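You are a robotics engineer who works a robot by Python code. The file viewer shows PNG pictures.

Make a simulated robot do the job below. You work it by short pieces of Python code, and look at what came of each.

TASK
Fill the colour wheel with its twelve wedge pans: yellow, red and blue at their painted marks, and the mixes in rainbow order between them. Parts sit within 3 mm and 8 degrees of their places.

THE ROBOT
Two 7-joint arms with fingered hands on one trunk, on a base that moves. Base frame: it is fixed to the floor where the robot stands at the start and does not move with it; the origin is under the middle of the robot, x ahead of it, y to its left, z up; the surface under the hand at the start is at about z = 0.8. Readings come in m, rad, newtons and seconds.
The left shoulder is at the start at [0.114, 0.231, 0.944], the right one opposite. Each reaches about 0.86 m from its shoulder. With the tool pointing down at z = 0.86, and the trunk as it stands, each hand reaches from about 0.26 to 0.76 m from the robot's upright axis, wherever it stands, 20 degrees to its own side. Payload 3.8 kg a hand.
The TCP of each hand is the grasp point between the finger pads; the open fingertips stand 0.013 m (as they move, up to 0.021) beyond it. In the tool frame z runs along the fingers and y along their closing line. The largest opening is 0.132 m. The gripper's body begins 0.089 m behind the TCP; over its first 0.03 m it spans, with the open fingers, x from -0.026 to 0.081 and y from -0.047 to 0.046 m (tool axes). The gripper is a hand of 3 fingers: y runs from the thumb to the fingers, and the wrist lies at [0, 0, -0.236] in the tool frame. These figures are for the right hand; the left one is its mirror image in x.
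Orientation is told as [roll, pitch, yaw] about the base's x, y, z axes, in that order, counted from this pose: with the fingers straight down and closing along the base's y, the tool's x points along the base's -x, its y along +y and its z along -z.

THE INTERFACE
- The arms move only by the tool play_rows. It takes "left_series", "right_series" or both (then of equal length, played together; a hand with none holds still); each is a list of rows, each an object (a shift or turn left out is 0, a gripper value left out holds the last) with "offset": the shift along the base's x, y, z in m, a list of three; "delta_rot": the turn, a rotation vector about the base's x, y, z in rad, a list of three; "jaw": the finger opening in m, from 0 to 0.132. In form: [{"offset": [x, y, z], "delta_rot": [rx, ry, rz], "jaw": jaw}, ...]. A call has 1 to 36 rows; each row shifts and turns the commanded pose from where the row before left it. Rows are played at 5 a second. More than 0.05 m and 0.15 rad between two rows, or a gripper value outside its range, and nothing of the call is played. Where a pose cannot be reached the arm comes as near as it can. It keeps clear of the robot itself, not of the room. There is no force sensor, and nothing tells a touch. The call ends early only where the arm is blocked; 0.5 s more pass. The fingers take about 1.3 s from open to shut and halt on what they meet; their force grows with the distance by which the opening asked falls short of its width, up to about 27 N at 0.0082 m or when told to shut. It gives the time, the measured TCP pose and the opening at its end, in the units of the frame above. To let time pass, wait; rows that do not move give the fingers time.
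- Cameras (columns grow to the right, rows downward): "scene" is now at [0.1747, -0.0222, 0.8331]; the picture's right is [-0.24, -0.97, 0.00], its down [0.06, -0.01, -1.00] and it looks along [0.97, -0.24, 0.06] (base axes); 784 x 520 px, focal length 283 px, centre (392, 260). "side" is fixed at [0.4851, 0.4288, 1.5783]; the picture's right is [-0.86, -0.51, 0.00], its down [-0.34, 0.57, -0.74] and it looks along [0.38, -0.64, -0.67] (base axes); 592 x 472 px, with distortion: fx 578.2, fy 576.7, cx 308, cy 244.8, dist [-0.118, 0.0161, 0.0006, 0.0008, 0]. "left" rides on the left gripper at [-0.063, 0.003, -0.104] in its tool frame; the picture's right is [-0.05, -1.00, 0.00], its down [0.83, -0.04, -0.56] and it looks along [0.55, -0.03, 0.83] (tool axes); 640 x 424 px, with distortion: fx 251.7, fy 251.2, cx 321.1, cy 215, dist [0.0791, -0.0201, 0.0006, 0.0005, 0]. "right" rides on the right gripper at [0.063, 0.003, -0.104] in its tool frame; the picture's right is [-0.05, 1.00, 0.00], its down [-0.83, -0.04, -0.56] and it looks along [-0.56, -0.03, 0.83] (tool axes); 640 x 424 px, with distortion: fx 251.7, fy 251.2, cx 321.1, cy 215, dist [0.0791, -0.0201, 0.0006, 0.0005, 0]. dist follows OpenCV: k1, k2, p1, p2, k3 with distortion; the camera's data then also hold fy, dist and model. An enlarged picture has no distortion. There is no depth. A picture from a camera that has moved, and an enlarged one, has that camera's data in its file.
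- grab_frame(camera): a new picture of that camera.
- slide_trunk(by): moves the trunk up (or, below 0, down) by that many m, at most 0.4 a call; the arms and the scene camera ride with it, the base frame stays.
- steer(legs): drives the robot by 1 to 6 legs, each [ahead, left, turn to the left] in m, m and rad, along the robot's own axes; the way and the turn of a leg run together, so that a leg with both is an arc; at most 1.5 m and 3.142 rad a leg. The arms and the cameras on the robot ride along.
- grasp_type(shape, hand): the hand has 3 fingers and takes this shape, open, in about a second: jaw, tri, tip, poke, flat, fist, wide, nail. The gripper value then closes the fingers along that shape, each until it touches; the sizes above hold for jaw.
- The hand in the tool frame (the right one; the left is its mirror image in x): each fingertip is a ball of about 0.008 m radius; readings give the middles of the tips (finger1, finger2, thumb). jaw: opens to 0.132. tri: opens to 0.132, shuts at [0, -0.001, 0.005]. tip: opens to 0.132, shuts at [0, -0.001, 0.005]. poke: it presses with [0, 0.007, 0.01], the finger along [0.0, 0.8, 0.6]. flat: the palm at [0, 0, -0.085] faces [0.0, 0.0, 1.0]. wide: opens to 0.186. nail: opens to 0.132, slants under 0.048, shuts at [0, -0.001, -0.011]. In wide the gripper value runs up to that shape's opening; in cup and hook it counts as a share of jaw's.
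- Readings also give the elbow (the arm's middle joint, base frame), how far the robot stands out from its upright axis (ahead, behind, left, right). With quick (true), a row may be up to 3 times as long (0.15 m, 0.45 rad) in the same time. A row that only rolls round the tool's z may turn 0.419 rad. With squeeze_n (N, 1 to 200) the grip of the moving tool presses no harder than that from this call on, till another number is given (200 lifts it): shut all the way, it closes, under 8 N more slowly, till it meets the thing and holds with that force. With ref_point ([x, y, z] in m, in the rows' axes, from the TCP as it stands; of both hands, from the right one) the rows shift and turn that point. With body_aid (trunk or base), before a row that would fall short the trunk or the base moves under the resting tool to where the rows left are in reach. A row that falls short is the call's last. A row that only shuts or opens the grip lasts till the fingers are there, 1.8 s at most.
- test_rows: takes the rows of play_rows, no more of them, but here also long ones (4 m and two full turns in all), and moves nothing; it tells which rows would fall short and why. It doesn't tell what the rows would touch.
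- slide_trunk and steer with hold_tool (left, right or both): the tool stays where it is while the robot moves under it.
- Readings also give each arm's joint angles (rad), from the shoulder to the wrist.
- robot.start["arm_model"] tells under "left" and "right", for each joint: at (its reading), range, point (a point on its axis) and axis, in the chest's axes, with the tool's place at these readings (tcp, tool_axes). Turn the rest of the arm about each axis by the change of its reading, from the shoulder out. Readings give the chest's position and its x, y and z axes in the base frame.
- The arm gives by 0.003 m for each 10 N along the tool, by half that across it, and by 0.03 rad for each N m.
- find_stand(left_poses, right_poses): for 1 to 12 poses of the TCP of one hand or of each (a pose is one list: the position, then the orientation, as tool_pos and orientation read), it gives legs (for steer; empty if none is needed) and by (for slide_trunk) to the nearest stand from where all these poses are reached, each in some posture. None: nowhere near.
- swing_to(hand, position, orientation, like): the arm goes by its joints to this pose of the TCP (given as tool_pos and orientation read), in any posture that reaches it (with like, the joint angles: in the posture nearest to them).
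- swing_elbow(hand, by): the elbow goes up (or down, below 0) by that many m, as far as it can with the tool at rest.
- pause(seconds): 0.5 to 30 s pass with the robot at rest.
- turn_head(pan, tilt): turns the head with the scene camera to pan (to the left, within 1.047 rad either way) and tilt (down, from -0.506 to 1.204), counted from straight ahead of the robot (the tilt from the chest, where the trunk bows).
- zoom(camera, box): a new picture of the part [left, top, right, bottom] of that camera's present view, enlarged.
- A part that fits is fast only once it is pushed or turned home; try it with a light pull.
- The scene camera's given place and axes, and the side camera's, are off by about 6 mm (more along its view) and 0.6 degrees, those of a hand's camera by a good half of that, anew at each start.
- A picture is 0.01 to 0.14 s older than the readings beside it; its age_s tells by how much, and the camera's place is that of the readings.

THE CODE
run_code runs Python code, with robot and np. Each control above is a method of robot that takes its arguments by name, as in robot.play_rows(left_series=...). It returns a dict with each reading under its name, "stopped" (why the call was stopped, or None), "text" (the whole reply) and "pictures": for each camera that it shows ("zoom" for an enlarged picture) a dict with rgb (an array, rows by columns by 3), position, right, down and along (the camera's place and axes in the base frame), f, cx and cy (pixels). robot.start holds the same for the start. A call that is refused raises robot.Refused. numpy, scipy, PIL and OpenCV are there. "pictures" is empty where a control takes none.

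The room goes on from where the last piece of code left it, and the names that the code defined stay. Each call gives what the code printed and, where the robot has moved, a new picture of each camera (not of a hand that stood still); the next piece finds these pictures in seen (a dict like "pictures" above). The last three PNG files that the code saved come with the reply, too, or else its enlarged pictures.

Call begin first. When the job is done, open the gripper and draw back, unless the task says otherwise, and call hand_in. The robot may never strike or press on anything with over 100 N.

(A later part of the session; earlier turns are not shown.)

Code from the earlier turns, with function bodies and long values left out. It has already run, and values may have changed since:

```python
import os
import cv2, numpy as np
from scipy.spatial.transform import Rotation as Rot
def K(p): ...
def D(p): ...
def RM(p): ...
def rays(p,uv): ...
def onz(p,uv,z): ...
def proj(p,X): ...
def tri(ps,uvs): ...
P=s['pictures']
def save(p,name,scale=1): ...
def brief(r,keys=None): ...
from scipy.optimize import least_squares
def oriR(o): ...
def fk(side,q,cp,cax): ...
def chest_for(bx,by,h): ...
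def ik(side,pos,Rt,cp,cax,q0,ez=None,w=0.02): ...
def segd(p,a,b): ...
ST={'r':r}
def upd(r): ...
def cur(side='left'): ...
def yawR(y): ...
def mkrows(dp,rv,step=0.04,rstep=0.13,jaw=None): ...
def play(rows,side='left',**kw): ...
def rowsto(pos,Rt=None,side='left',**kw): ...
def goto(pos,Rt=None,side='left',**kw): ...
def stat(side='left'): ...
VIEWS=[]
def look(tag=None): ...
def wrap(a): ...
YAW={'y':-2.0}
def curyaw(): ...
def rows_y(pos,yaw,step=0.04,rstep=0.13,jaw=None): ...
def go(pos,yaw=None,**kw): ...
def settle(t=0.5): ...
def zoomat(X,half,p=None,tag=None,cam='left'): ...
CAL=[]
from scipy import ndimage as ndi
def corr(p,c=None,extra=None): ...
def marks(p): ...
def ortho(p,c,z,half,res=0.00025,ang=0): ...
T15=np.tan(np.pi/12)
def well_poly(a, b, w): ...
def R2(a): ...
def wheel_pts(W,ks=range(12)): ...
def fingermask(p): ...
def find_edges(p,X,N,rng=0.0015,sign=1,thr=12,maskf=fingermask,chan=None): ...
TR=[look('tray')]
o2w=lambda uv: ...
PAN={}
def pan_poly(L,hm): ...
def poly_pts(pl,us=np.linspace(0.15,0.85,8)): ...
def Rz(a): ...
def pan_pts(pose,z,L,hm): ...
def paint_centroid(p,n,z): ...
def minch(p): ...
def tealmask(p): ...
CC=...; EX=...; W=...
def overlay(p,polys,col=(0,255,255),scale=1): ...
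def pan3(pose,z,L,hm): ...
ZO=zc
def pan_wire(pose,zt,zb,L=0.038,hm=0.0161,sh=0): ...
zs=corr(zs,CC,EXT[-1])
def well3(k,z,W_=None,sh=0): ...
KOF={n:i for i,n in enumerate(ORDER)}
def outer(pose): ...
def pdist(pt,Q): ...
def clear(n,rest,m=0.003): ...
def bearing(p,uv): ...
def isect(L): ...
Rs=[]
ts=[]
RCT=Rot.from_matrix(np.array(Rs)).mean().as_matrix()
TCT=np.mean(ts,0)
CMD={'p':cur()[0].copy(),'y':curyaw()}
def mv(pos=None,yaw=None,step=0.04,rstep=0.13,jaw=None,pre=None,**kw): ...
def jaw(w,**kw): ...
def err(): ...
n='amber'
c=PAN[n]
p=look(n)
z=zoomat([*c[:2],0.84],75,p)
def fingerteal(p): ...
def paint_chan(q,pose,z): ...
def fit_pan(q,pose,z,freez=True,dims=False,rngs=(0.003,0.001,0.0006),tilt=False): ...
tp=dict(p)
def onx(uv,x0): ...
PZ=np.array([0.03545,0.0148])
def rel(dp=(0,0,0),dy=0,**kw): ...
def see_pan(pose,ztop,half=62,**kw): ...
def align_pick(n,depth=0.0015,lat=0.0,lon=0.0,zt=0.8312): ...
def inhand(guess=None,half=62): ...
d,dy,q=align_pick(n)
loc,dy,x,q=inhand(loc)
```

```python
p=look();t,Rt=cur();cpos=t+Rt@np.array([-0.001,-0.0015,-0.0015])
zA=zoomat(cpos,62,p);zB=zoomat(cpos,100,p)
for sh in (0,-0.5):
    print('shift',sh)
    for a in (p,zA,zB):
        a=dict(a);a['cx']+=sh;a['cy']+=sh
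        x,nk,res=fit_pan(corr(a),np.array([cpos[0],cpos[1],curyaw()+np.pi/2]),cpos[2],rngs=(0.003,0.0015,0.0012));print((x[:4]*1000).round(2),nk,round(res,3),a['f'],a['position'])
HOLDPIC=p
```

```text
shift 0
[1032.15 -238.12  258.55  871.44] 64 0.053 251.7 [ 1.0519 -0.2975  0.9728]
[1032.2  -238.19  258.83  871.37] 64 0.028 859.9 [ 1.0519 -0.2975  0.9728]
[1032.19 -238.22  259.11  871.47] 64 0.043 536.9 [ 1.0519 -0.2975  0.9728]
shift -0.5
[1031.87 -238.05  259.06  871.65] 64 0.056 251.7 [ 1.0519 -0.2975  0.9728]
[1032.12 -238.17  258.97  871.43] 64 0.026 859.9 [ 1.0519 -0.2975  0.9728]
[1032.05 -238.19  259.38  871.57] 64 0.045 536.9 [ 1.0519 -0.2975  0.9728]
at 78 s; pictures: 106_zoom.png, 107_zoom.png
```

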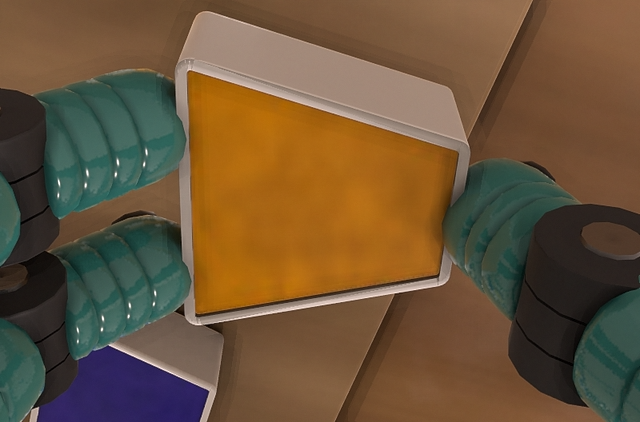

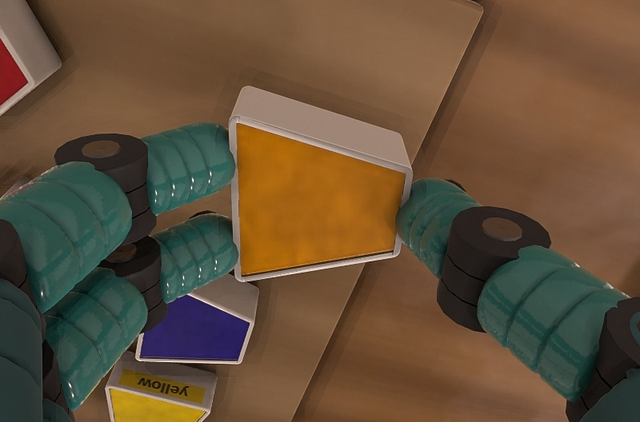

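```python
def mark_pts(w,M):
    rc,r_,rt=M[:3];pts=[];nn=[];al=np.arccos(r_/(rt-rc))
    for k in (0,4,8):
        R=R2(w[3]+k*np.pi/6)
        for a in np.linspace(al+0.1,2*np.pi-al-0.1,14):
            u=np.array([np.cos(a),np.sin(a)]);pts.append([*(R@(np.array([rc,0])+r_*u)+w[:2]),w[2]]);nn.append([*(R@u),0])
        for sg in (1,-1):
            u=np.array([np.cos(al),sg*np.sin(al)]);A=np.array([rc,0])+r_*u
            for t in (0.25,0.55): pts.append([*(R@(A+t*(np.array([rt,0])-A))+w[:2]),w[2]]);nn.append([*(R@u),0])
    return np.array(pts),np.array(nn)
def rim_pts(w,M):
    a=np.arange(72)*np.pi/36;N=np.c_[np.cos(a),np.sin(a),0*a];return N*M[3]+w[:3],N
M=np.array([0.0307,0.0104,0.048,0.1022])
for it in range(2):
    ob=[]
    for i,p in enumerate(CAL):
        q=corr(p,CC,EX[i]);ch=minch(p)
        ob.append((q,find_edges(q,*mark_pts(W,M),thr=10,maskf=tealmask,chan=ch),find_edges(q,*rim_pts(W,M),sign=-1,thr=10,maskf=tealmask,chan=ch)))
    def f(m):
        e=[]
        for q,a,b in ob:
            for (uv,ok),(X,N) in ((a,mark_pts(W,m)),(b,rim_pts(W,m))): e.append(((onz(q,uv[ok],W[2])-X[ok])*N[ok]).sum(1)/0.0002)
        return np.concatenate(e)
    o=least_squares(f,M,x_scale=0.001,loss='soft_l1');M=o.x;print(M,np.median(np.abs(o.fun))*0.2,len(o.fun))
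def holdmask(p):
    m=np.zeros(p['rgb'].shape[:2],np.uint8)
    cv2.fillPoly(m,[np.array([(20,424),(38,365),(78,265),(90,215),(125,198),(150,198),(190,163),(232,154),(284,152),(288,244),(254,262),(210,310),(218,424)]),np.array([(354,180),(388,181),(402,194),(436,199),(440,214),(484,240),(524,246),(550,272),(568,340),(586,424),(426,424),(432,320),(438,298),(396,266),(370,254),(370,236),(354,219)])],1)
    return m>0
PLACED={}   # name -> (du,dv,dyaw,ztop) in its well's frame
RW=(W[4]+W[5])/2
def well_pose(k,w=None):
    w=W if w is None else w; a=w[3]+k*np.pi/6; return np.array([w[0]+RW*np.cos(a),w[1]+RW*np.sin(a),a])
def placed_pose(n,w=None):
    c=well_pose(KOF[n],w);d=PLACED[n];return np.r_[c[:2]+R2(c[2])@d[:2],c[2]+d[2]],d[3]
def visible(q,X,prisms,marg=0.002):
    vis=np.ones(len(X),bool);o_=q['position']
    for pose,zb,zt in prisms:
        for zz in np.linspace(zb,zt,6):
            m=X[:,2]<=zz+1e-4
            Y=X+(o_-X)*((zz-X[:,2])/(o_[2]-X[:,2]))[:,None]
            l=(Y[:,:2]-pose[:2])@R2(pose[2])
            vis&=~(m&(np.abs(l[:,0])<0.019+marg)&(np.abs(l[:,1])<0.0162+marg+l[:,0]*T15))
    return vis
def fit_cam(p,held=None,maskf=holdmask,skip=(),dbg=False):
    """shift of the camera that makes the picture agree with the wheel model W"""
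    ch=minch(p);ex=np.zeros(6);q0=corr(p)
    pr=[(placed_pose(n)[0],W[2],placed_pose(n)[1]+0.0005) for n in PLACED]+[(well_pose(KOF[n]),W[2],0.833) for n in skip]
    full=[KOF[n] for n in list(PLACED)+list(skip)]
    for it,rng in enumerate((0.003,0.0015,0.001)):
        q=corr(p,CC,ex);prs=list(pr)
        if held is not None:
            hp=held_world(held,q0,q);prs.append((hp[:3],hp[3]-0.022,hp[3]+0.001))
        sets=[(*mark_pts(W,M),1,10),(*rim_pts(W,M),-1,10)]
        ks=[k for k in range(12) if k not in full]
        if it>0 and ks: sets.append((*wheel_pts(W,ks),1,8))
        XX=[];NN=[];UV=[]
        for X,N,sg,thr in sets:
            uv,ok=find_edges(q,X,N,rng=rng,sign=sg,thr=thr,maskf=maskf,chan=ch);ok&=visible(q,X,prs,marg=0.001+rng)
            XX.append(X[ok]);NN.append(N[ok]);UV.append(uv[ok])
        X=np.vstack(XX);N=np.vstack(NN);uv=np.vstack(UV)
        def f(e): return np.r_[((onz(corr(p,CC,e),uv,W[2])-X)*N).sum(1)/0.00015,e[:3]/0.003,e[3:5]/0.002,e[5]/0.01]
        o=least_squares(f,ex,x_scale=0.001,loss='soft_l1' if it==0 else 'cauchy');ex=o.x
    return corr(p,CC,ex),ex,[len(a) for a in XX],float(np.median(np.abs(o.fun[:-6]))*0.15),uv
def held_world(x,q0,q):
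    R=RM(q)@RM(q0).T;c=R@(np.array([x[0],x[1],x[3]])-q0['position'])+q['position']
    return np.array([c[0],c[1],x[2]+np.arctan2(R[1,0],R[0,0]),c[2]])
def toolpose(q):
    R=RM(q)@RCT.T;return q['position']-R@TCT,R
def measure(k,guess=None,show=False,tilt=False):
    p=look();q0=corr(p);t,Rt=toolpose(q0)
    c=t+Rt@(np.array([-0.001,-0.001,-0.0015]) if guess is None else guess)
    z=zoomat(c,66,p);x,nk,res=fit_pan(corr(z),np.array([c[0],c[1],curyaw()+np.pi/2]),c[2],tilt=tilt)
    loc=Rt.T@(np.array([x[0],x[1],x[3]])-t)
    q,ex,cnt,res2,uv=fit_cam(p,x)
    h=held_world(x,q0,q);wp=well_pose(k)
    e=np.array([wp[0]-h[0],wp[1]-h[1],wrap(wp[2]-h[2])])
    l=R2(wp[2]).T@e[:2]
    print('  inhand',(loc*1000).round(2),nk,round(res,2),'| cam',(ex[:3]*1000).round(1),cnt,round(res2,2),'| to go rad/tan mm',(l*1000).round(2),'yaw %.4f'%e[2],'top z %.4f'%h[3],'tilt',ST['r']['left_orientation'][:2],x[6:].round(3) if tilt else '')
    zq=corr(z,CC,ex)
    if show:
        im=overlay(q,[well3(j,W[2]) for j in range(12)],scale=2)
        for u in uv: cv2.circle(im,(int(u[0]*2+.5),int(u[1]*2+.5)),2,(255,0,0),-1)
        save(im,'a.png')
        save(overlay(zq,[well3(k,W[2])]+pan_wire(h[:3],h[3]+0.0005,h[3]-0.0215),scale=2),'b.png')
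    return dict(e=e,h=h,loc=loc,q=q,zq=zq,ex=ex,ok=(nk>40 and res<0.1 and sum(cnt)>25 and res2<0.2))
k=KOF[n];wp=well_pose(k);yaw=wrap(wp[2]-np.pi/2);yaw=yaw-2*np.pi if yaw>1.9 else yaw
mv([CMD['p'][0],CMD['p'][1],0.89])
mv([wp[0],wp[1],0.88],yaw,step=0.03);stat()
mv([wp[0],wp[1],0.856],step=0.012);settle();print(err())
m=measure(k,show=True)
```

```text
[0.0316 0.0103 0.0492 0.1026] 0.07761859152153004 864
[0.0316 0.0103 0.0492 0.1026] 0.07751190514894063 863
t 82.7 tcp [0.7476, -0.276, 0.8793] ori [-0.002, 0.004, 2.629] w 0.0355 q [1.395, 1.011, -1.281, 1.26, -1.576, 1.408, -2.69] el [0.9711, -0.085, 1.1657] hat 0.150 chest z 1.1772
err mm [ 3.3 -0.6 -0.8] tilt [-0.002, 0.003] dyaw 0.0071
  inhand [-0.9  -0.81 -0.37] 64 0.03 | cam [1.2 0.6 0.4] [39, 30, 141] 0.05 | to go rad/tan mm [ 2.64 -2.02] yaw 0.0015 top z 0.8560 tilt [-0.002, 0.003]
at 84 s; pictures: scene, left, side, a.png, b.png
```

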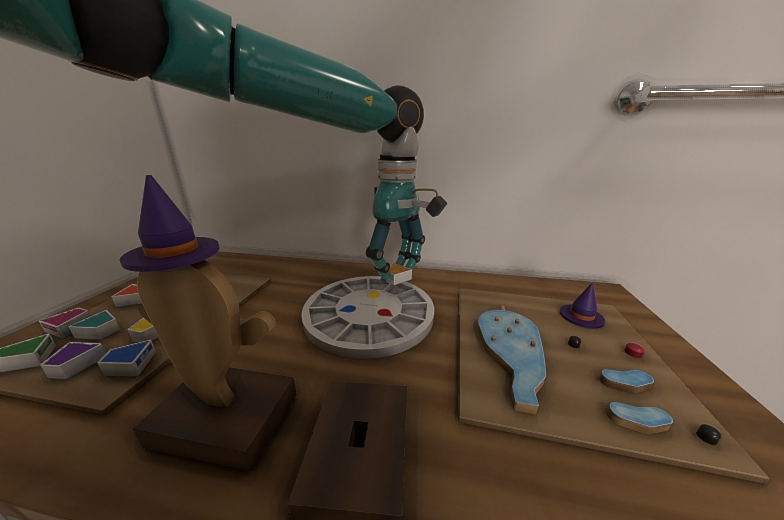

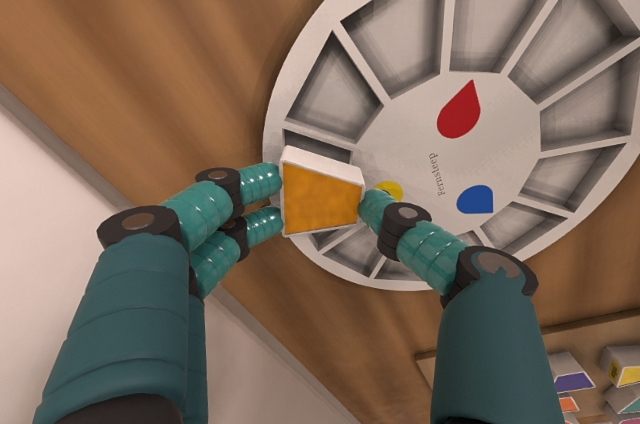

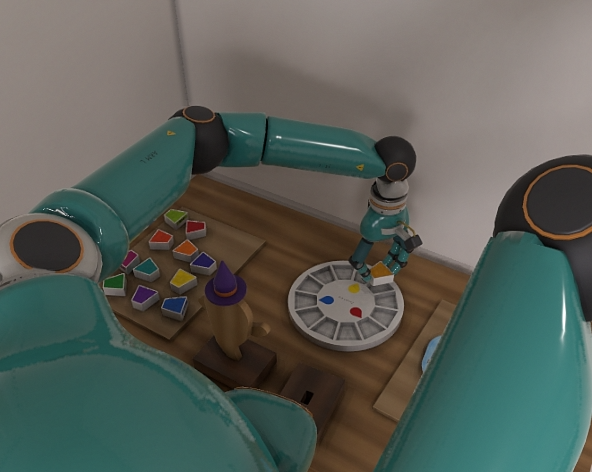

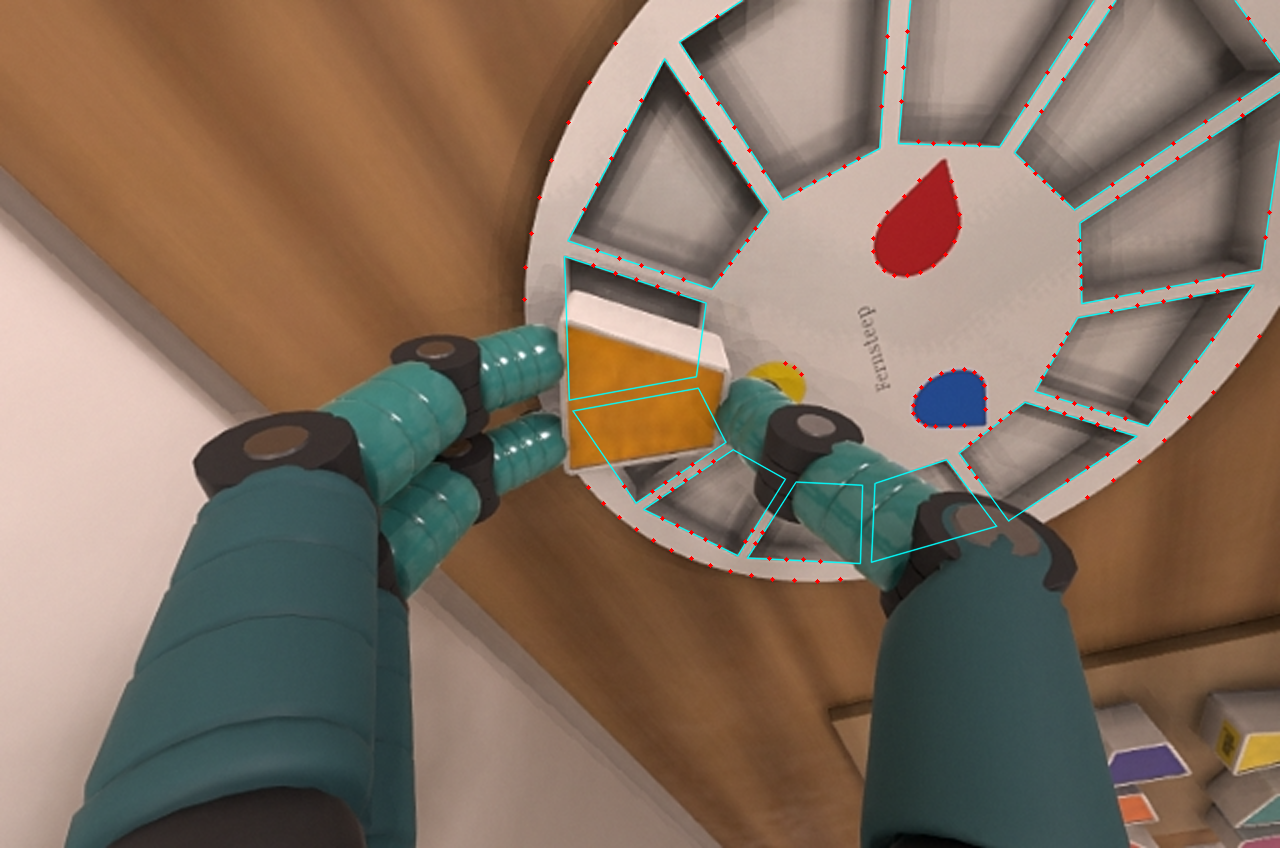

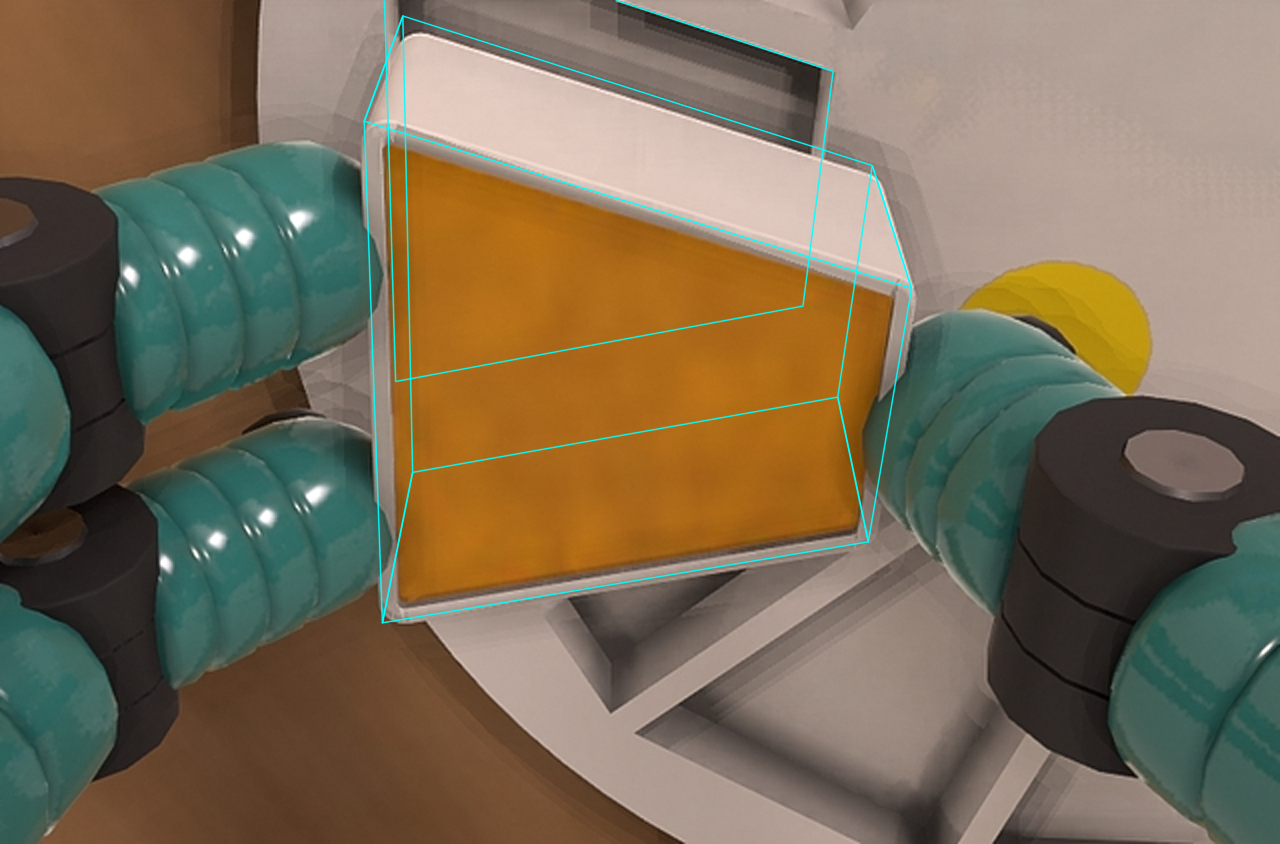

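```python
def step_to(m,ztop,gain=1.0):
    e=m['e'];rel([e[0]*gain,e[1]*gain,ztop-m['h'][3]],e[2]*gain,step=0.006);settle()
step_to(m,0.847);m=measure(k,m['loc'])
for i in range(3):
    step_to(m,0.8442);m=measure(k,m['loc'],show=True,tilt=False)
    if np.linalg.norm(m['e'][:2])<0.0003 and abs(m['e'][2])<0.008: break
stat()
zz=zoomat([*wp[:2],0.83],25,cam='scene');save(zz,'c.png',1.3)
os.remove('a.png')
```

```text
inhand [-0.9  -0.8  -0.36] 64 0.04 | cam [0.7 1.8 0.9] [36, 30, 138] 0.05 | to go rad/tan mm [ 0.94 -0.11] yaw 0.0025 top z 0.8471 tilt [-0.002, 0.003] 
  inhand [-0.89 -0.79 -0.34] 64 0.03 | cam [0.2 1.9 0.2] [36, 29, 133] 0.06 | to go rad/tan mm [-0.17  0.54] yaw 0.0016 top z 0.8442 tilt [-0.002, 0.003] 
  inhand [-0.89 -0.79 -0.34] 64 0.03 | cam [0.2 1.9 0.3] [36, 29, 133] 0.06 | to go rad/tan mm [-0.2   0.41] yaw 0.0012 top z 0.8443 tilt [-0.002, 0.003] 
  inhand [-0.93 -0.8  -0.41] 64 0.03 | cam [ 0.8  0.6 -0.1] [36, 28, 134] 0.06 | to go rad/tan mm [-0.31 -1.04] yaw 0.0010 top z 0.8442 tilt [-0.002, 0.003] 
t 88.1 tcp [0.7466, -0.2776, 0.8439] ori [-0.002, 0.003, 2.632] w 0.0355 q [1.367, 0.965, -1.326, 1.203, -1.583, 1.337, -2.705] el [0.959, -0.0864, 1.1508] hat 0.137 chest z 1.1775
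at 88 s; pictures: scene, left, side, b.png, c.png
```

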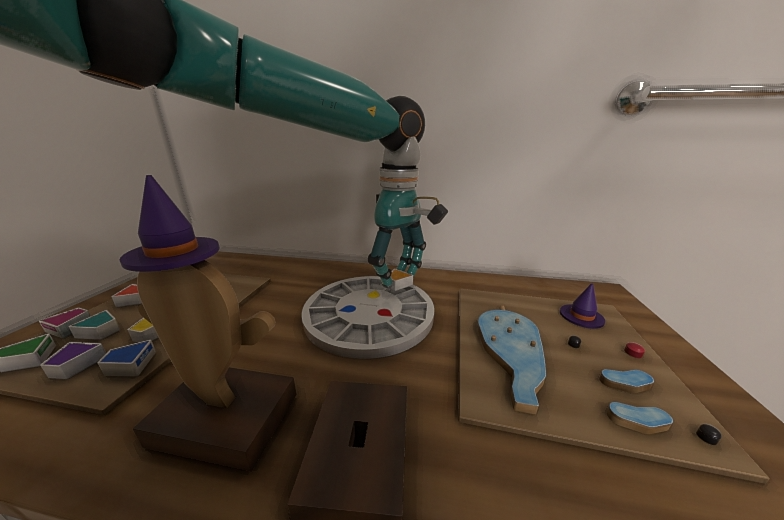

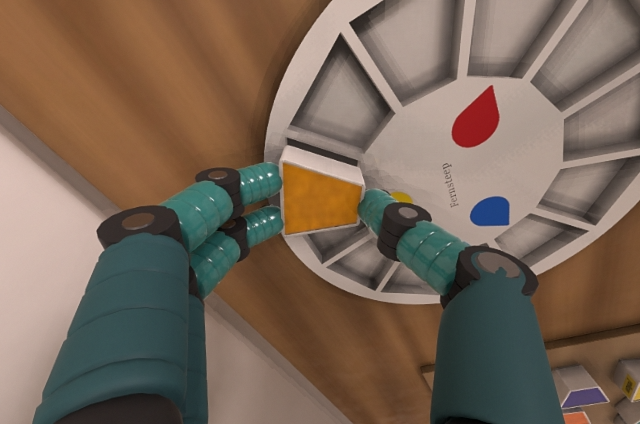

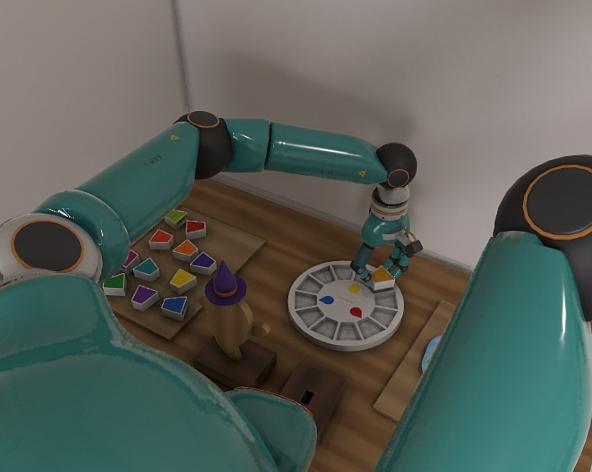

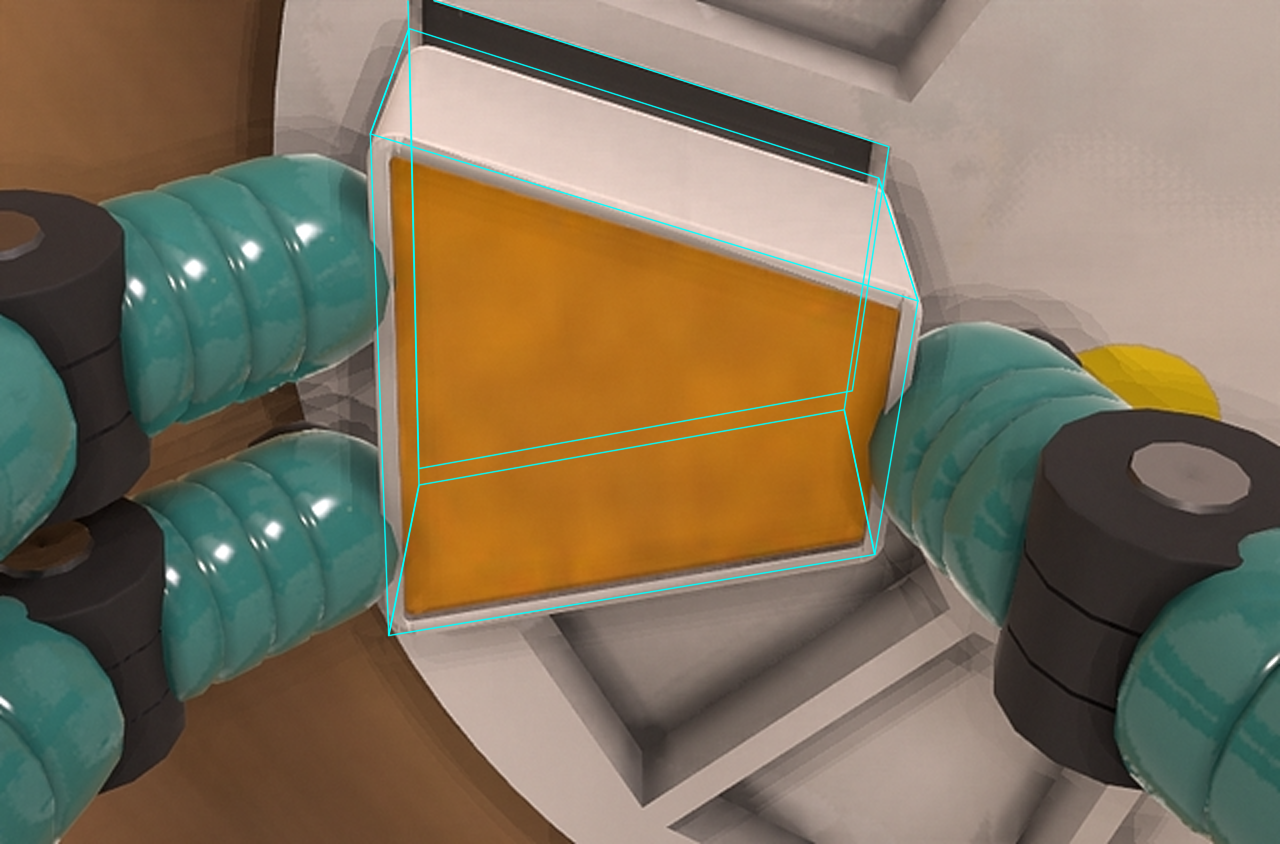

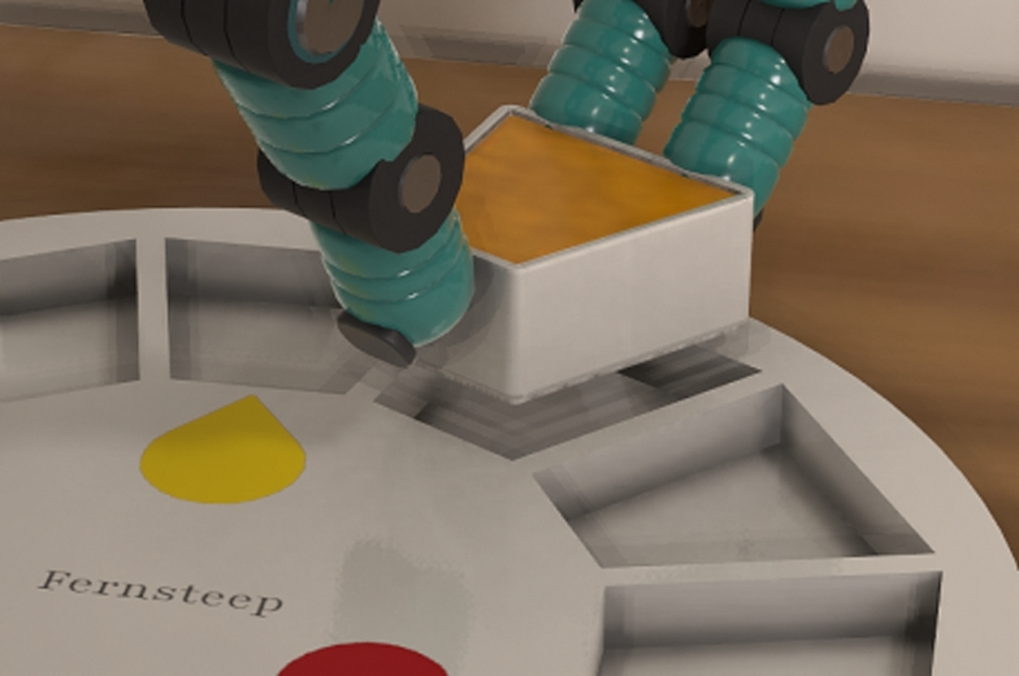

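```python
step_to(m,0.8400,0.7);m=measure(k,m['loc'])
for i in range(5):
    if np.linalg.norm(m['e'][:2])<0.0004 and abs(m['e'][2])<0.008: break
    step_to(m,0.8395,0.6);m=measure(k,m['loc'])
zz=zoomat([*wp[:2],0.825],25,cam='scene');save(zz,'a.png',1.3)
step_to(m,0.8362,0.5);m=measure(k,m['loc'])
zz=zoomat([*wp[:2],0.825],25,cam='scene');save(zz,'b.png',1.3);save(m['zq'],'c.png',1.5)
```

```text
inhand [-0.88 -0.79 -0.32] 64 0.03 | cam [1.4 1.1 1.3] [36, 27, 126] 0.06 | to go rad/tan mm [ 0.46 -0.35] yaw 0.0019 top z 0.8400 tilt [-0.002, 0.003] 
  inhand [-0.91 -0.8  -0.38] 64 0.04 | cam [0.3 1.9 0.4] [36, 28, 128] 0.06 | to go rad/tan mm [-0.23  0.41] yaw 0.0024 top z 0.8400 tilt [-0.002, 0.003] 
  inhand [-0.89 -0.79 -0.34] 64 0.03 | cam [0.4 1.8 1.1] [36, 27, 128] 0.06 | to go rad/tan mm [ 0.42 -0.34] yaw -0.0070 top z 0.8389 tilt [-0.002, 0.004] 
  inhand [-0.92 -0.8  -0.38] 64 0.03 | cam [0.9 1.8 0. ] [36, 28, 128] 0.06 | to go rad/tan mm [-0.25  0.43] yaw 0.0014 top z 0.8399 tilt [-0.002, 0.003] 
  inhand [-0.92 -0.8  -0.38] 64 0.03 | cam [0.9 1.8 0.1] [36, 28, 128] 0.05 | to go rad/tan mm [-0.22  0.46] yaw 0.0015 top z 0.8398 tilt [-0.002, 0.003] 
  inhand [-0.9  -0.79 -0.35] 64 0.03 | cam [1.1 1.2 0.9] [36, 27, 127] 0.06 | to go rad/tan mm [ 0.4  -0.37] yaw 0.0008 top z 0.8387 tilt [-0.002, 0.003] 
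  inhand [-0.74 -0.73 -0.13] 64 0.03 | cam [0.1 1.1 1.6] [36, 28, 124] 0.06 | to go rad/tan mm [-0.12 -0.23] yaw -0.0018 top z 0.8358 tilt [-0.002, 0.003]
at 95 s; pictures: scene, left, side, a.png, b.png, c.png
```

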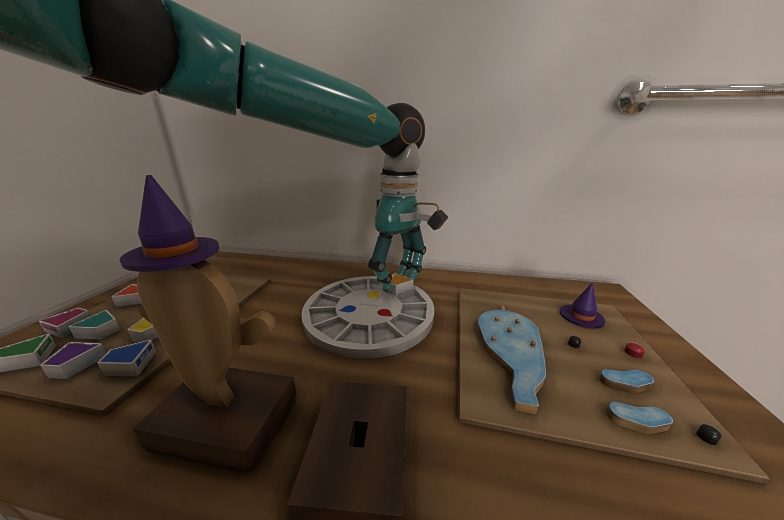

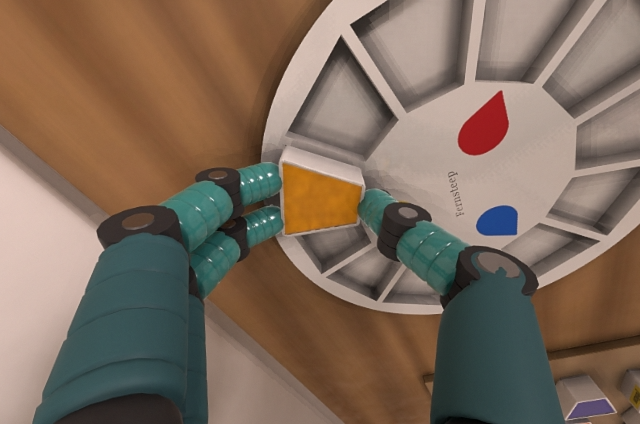

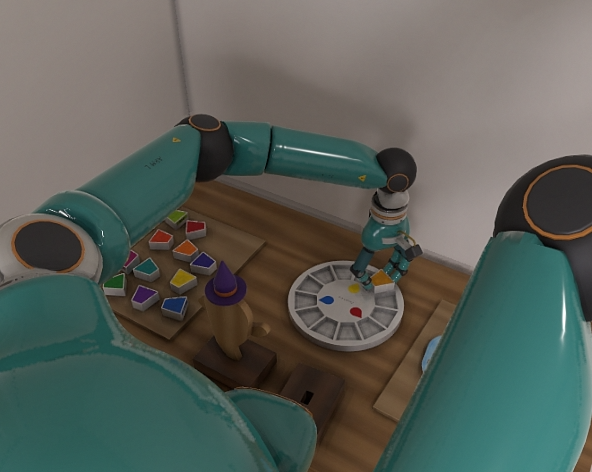

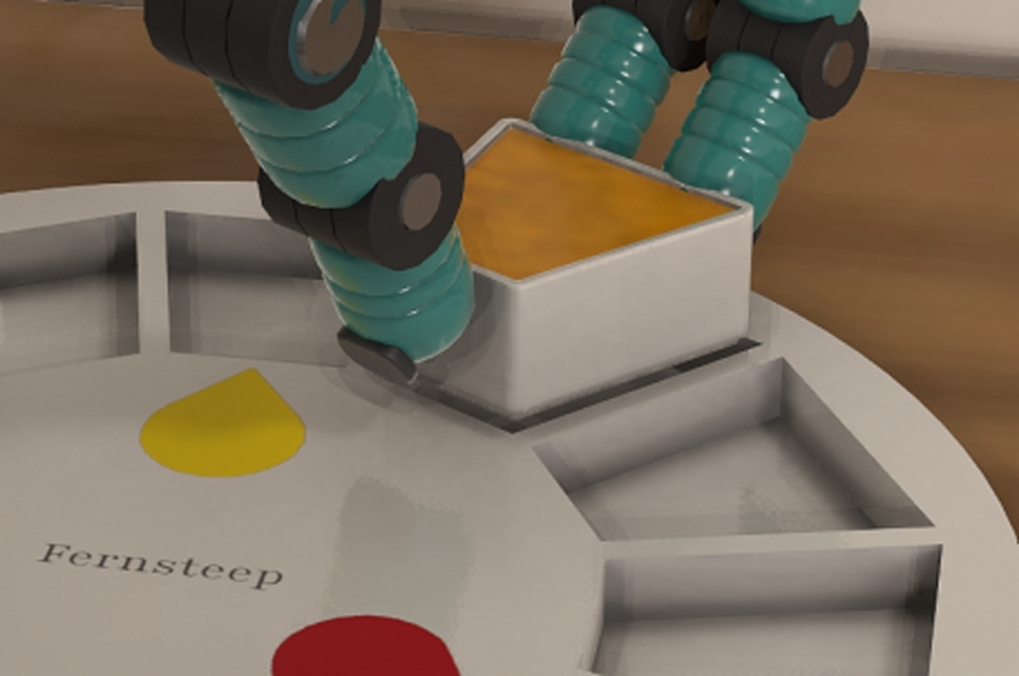

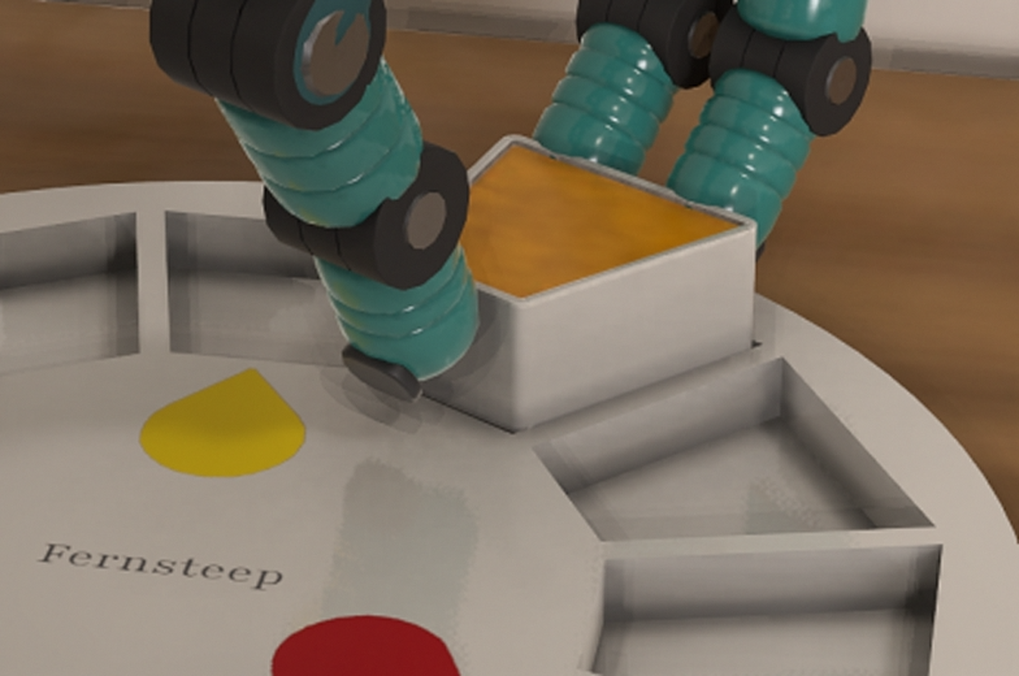

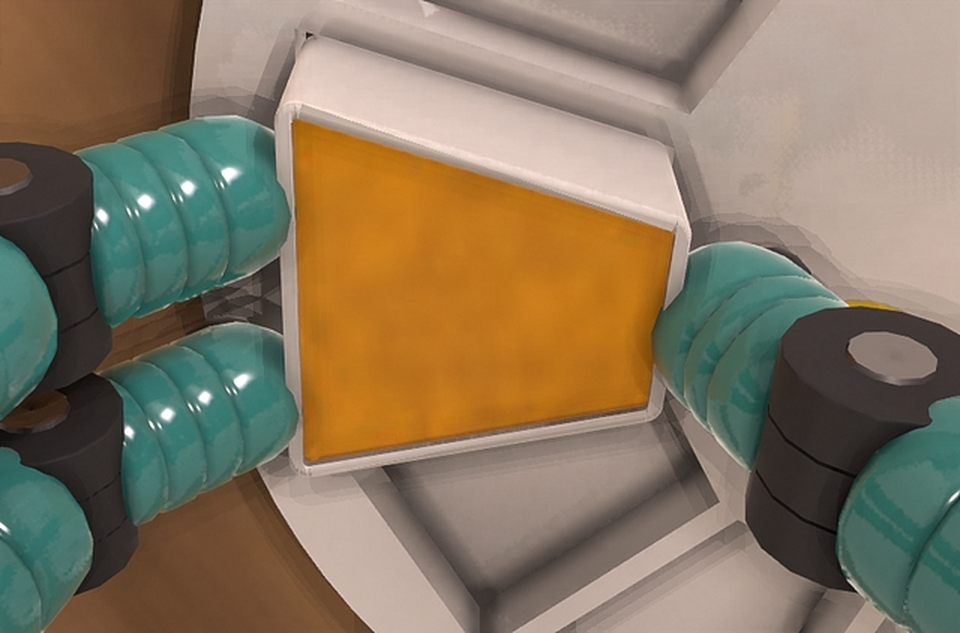

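```python
step_to(m,0.8333,0.0);m=measure(k,m['loc'])
zz=zoomat([*wp[:2],0.825],25,cam='scene');save(zz,'a.png',1.3)
jaw(0.046);settle()
zz=zoomat([*wp[:2],0.825],25,cam='scene');save(zz,'b.png',1.3)
rel([0,0,0.025],step=0.008);settle()
def openmask(p):
    return ndi.binary_dilation(holdmask(p),iterations=14)
def check(n,show=True,zg=0.827):
    k=KOF[n];wp=well_pose(k);p=look()
    PLACED.pop(n,None)
    q,ex,cnt,res2,uv=fit_cam(p,None,maskf=openmask,skip=[n])
    z=zoomat([*wp[:2],zg],60,p);zq=corr(z,CC,ex)
    x,nk,res=fit_pan(zq,wp,zg,tilt=True,rngs=(0.004,0.002,0.001,0.0006))
    l=R2(wp[2]).T@(x[:2]-wp[:2]);d=np.array([*l,wrap(x[2]-wp[2]),x[3]]);PLACED[n]=d
    print(' seated',n,'off mm',(l*1000).round(2),'yaw %.3f top %.4f tilt'%(d[2],d[3]),x[6:].round(3),nk,round(res,2),'cam',(ex*1000).round(1),cnt,round(res2,2))
    if show: save(zq,'c.png',1.5)
    return x
x=check(n);stat()
```

```text
inhand [-0.95 -0.8  -0.44] 64 0.03 | cam [1.2 2.2 1.2] [36, 28, 123] 0.06 | to go rad/tan mm [ 0.04 -0.17] yaw 0.0019 top z 0.8339 tilt [-0.002, 0.003] 
 seated amber off mm [-0.34  0.3 ] yaw 0.009 top 0.8296 tilt [-0.018 -0.004] 64 0.01 cam [ 0.6  2.1 -0.1  0.7 -0.5 -1.7] [34, 27, 130] 0.06
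t 99.2 tcp [0.7451, -0.2768, 0.8571] ori [-0.002, 0.003, 2.632] w 0.0447 q [1.384, 0.983, -1.318, 1.225, -1.576, 1.361, -2.695] el [0.9631, -0.0854, 1.1584] hat 0.143 chest z 1.1775
at 99 s; pictures: scene, left, side, a.png, b.png, c.png
```

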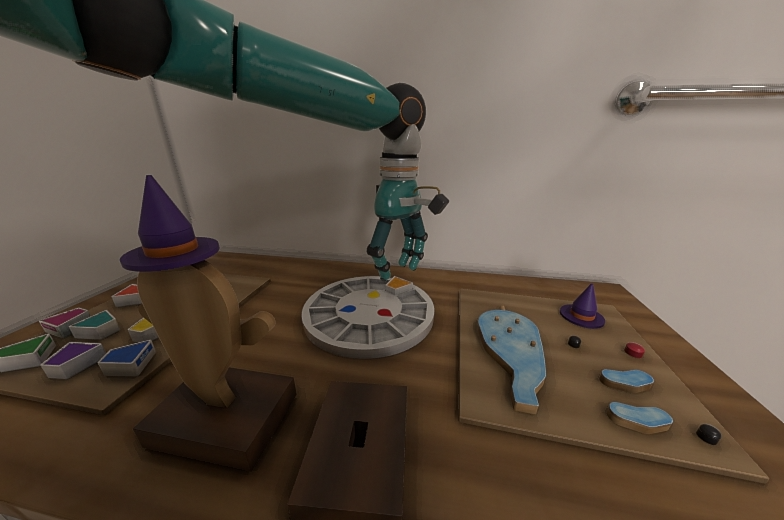

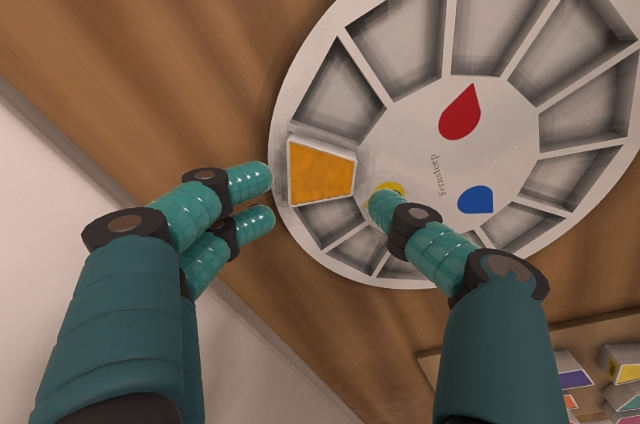

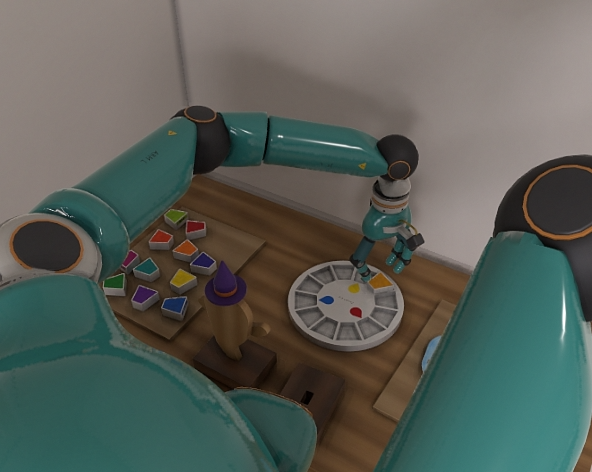

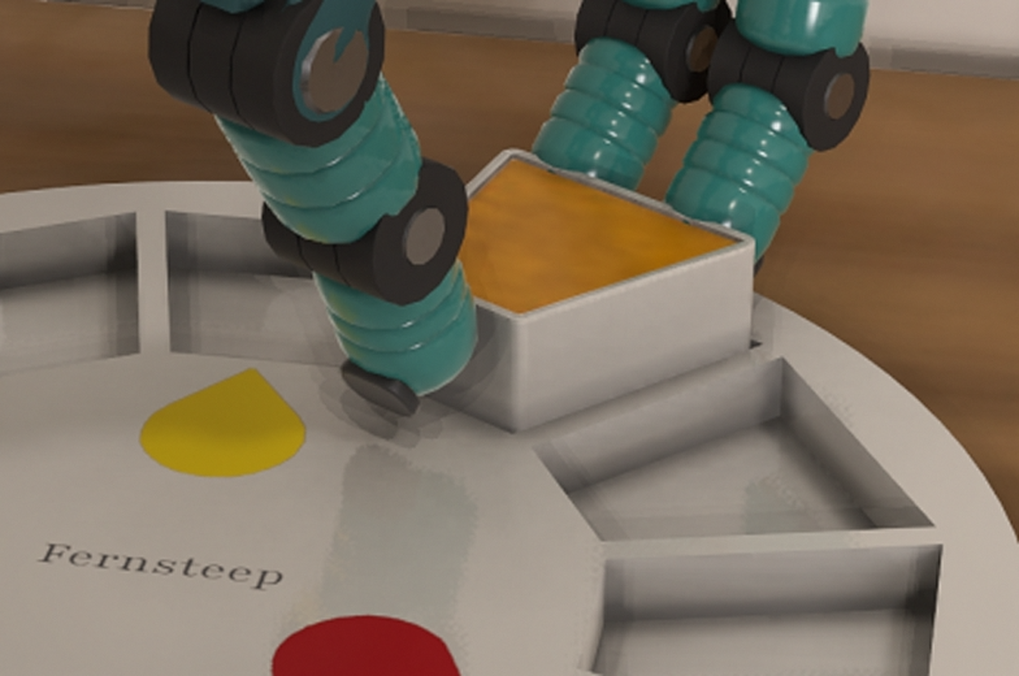

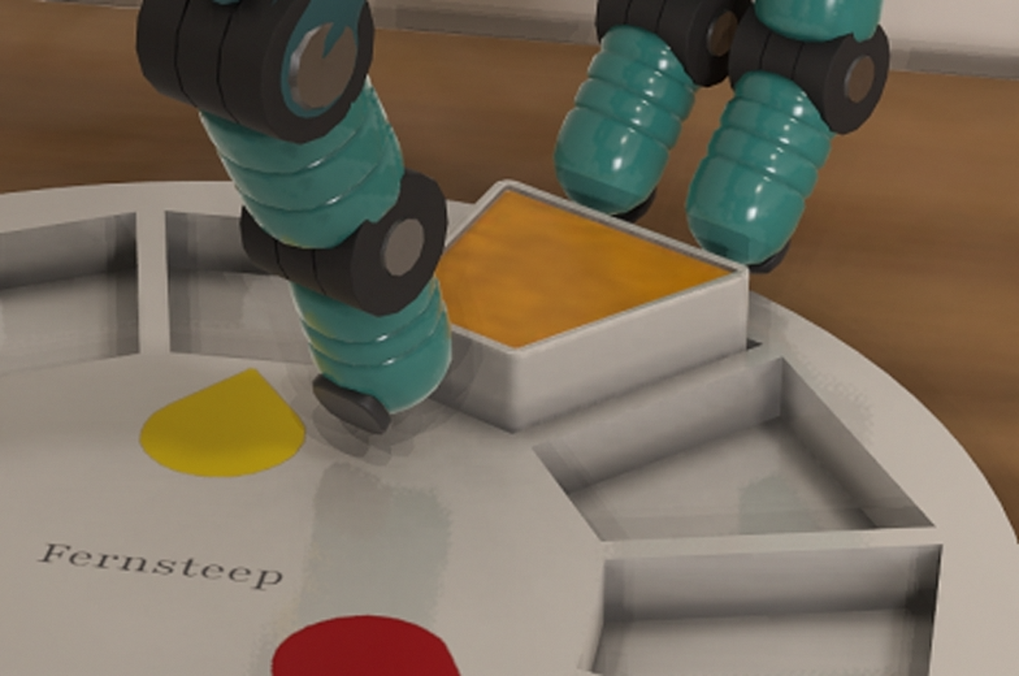

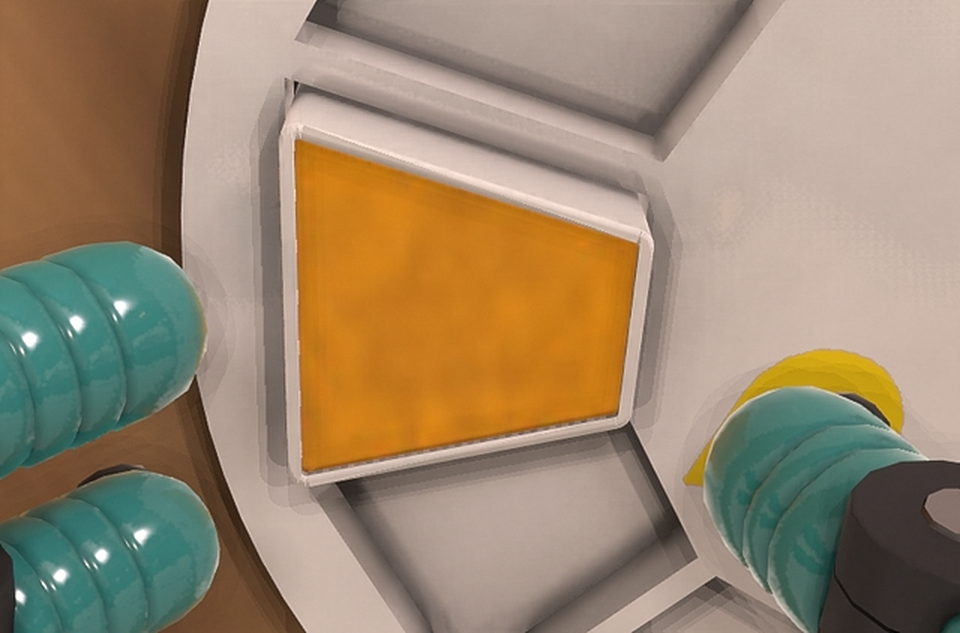

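```python
rel([0,0,0.035]);
r=upd(robot.swing_elbow(hand='left',by=0.04));stat();print(r['text'][-400:]);print(err())
print('fig arm +x',tri([corr(VIEWS[1]),P['side']],[(262,415),(201,300)]))
print('fig arm -x',tri([corr(VIEWS[1]),P['side']],[(383,405),(269,329)]))
print('fig arm +x',tri([corr(VIEWS[0]),P['side']],[(271,288),(201,300)]))
```

```text
t 101.0 tcp [0.7452, -0.2769, 0.8917] ori [-0.002, 0.003, 2.632] w 0.0448 q [1.606, 1.03, -1.625, 1.262, -1.358, 1.264, -2.702] el [0.9594, -0.0853, 1.2117] hat 0.174 chest z 1.1777
joint angles: [2.379, 0.072, 1.721, 1.271, 1.138, 2.012, 0.621]
right_elbow: [0.4718, 0.1524, 1.3727]
trunk travel left (down, up): [-0.474, 0.007]
robot x, y, heading: [0.7038, 0.3578, -1.992]
stands out: [0.628, 0.28, 0.495, 0.406]
chest position: [0.7066, 0.3669, 1.1777]
chest axes: [[-0.407, -0.8994, -0.1593], [0.9111, -0.4122, -0.0001], [-0.0656, -0.1452, 0.9872]]
head pan, tilt: [0.6, 0.398]
err mm [ 3.5  0.5 -2. ] tilt [-0.002, 0.003] dyaw -0.0008
fig arm +x (array([ 0.9381, -0.0092,  0.915 ]), [0.0019, 0.0019])
fig arm -x (array([ 0.8116, -0.0103,  0.9237]), [0.0009, 0.0009])
fig arm +x (array([ 0.9408, -0.0116,  0.9127]), [0.001, 0.001])
at 101 s; pictures: scene, left, side
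```

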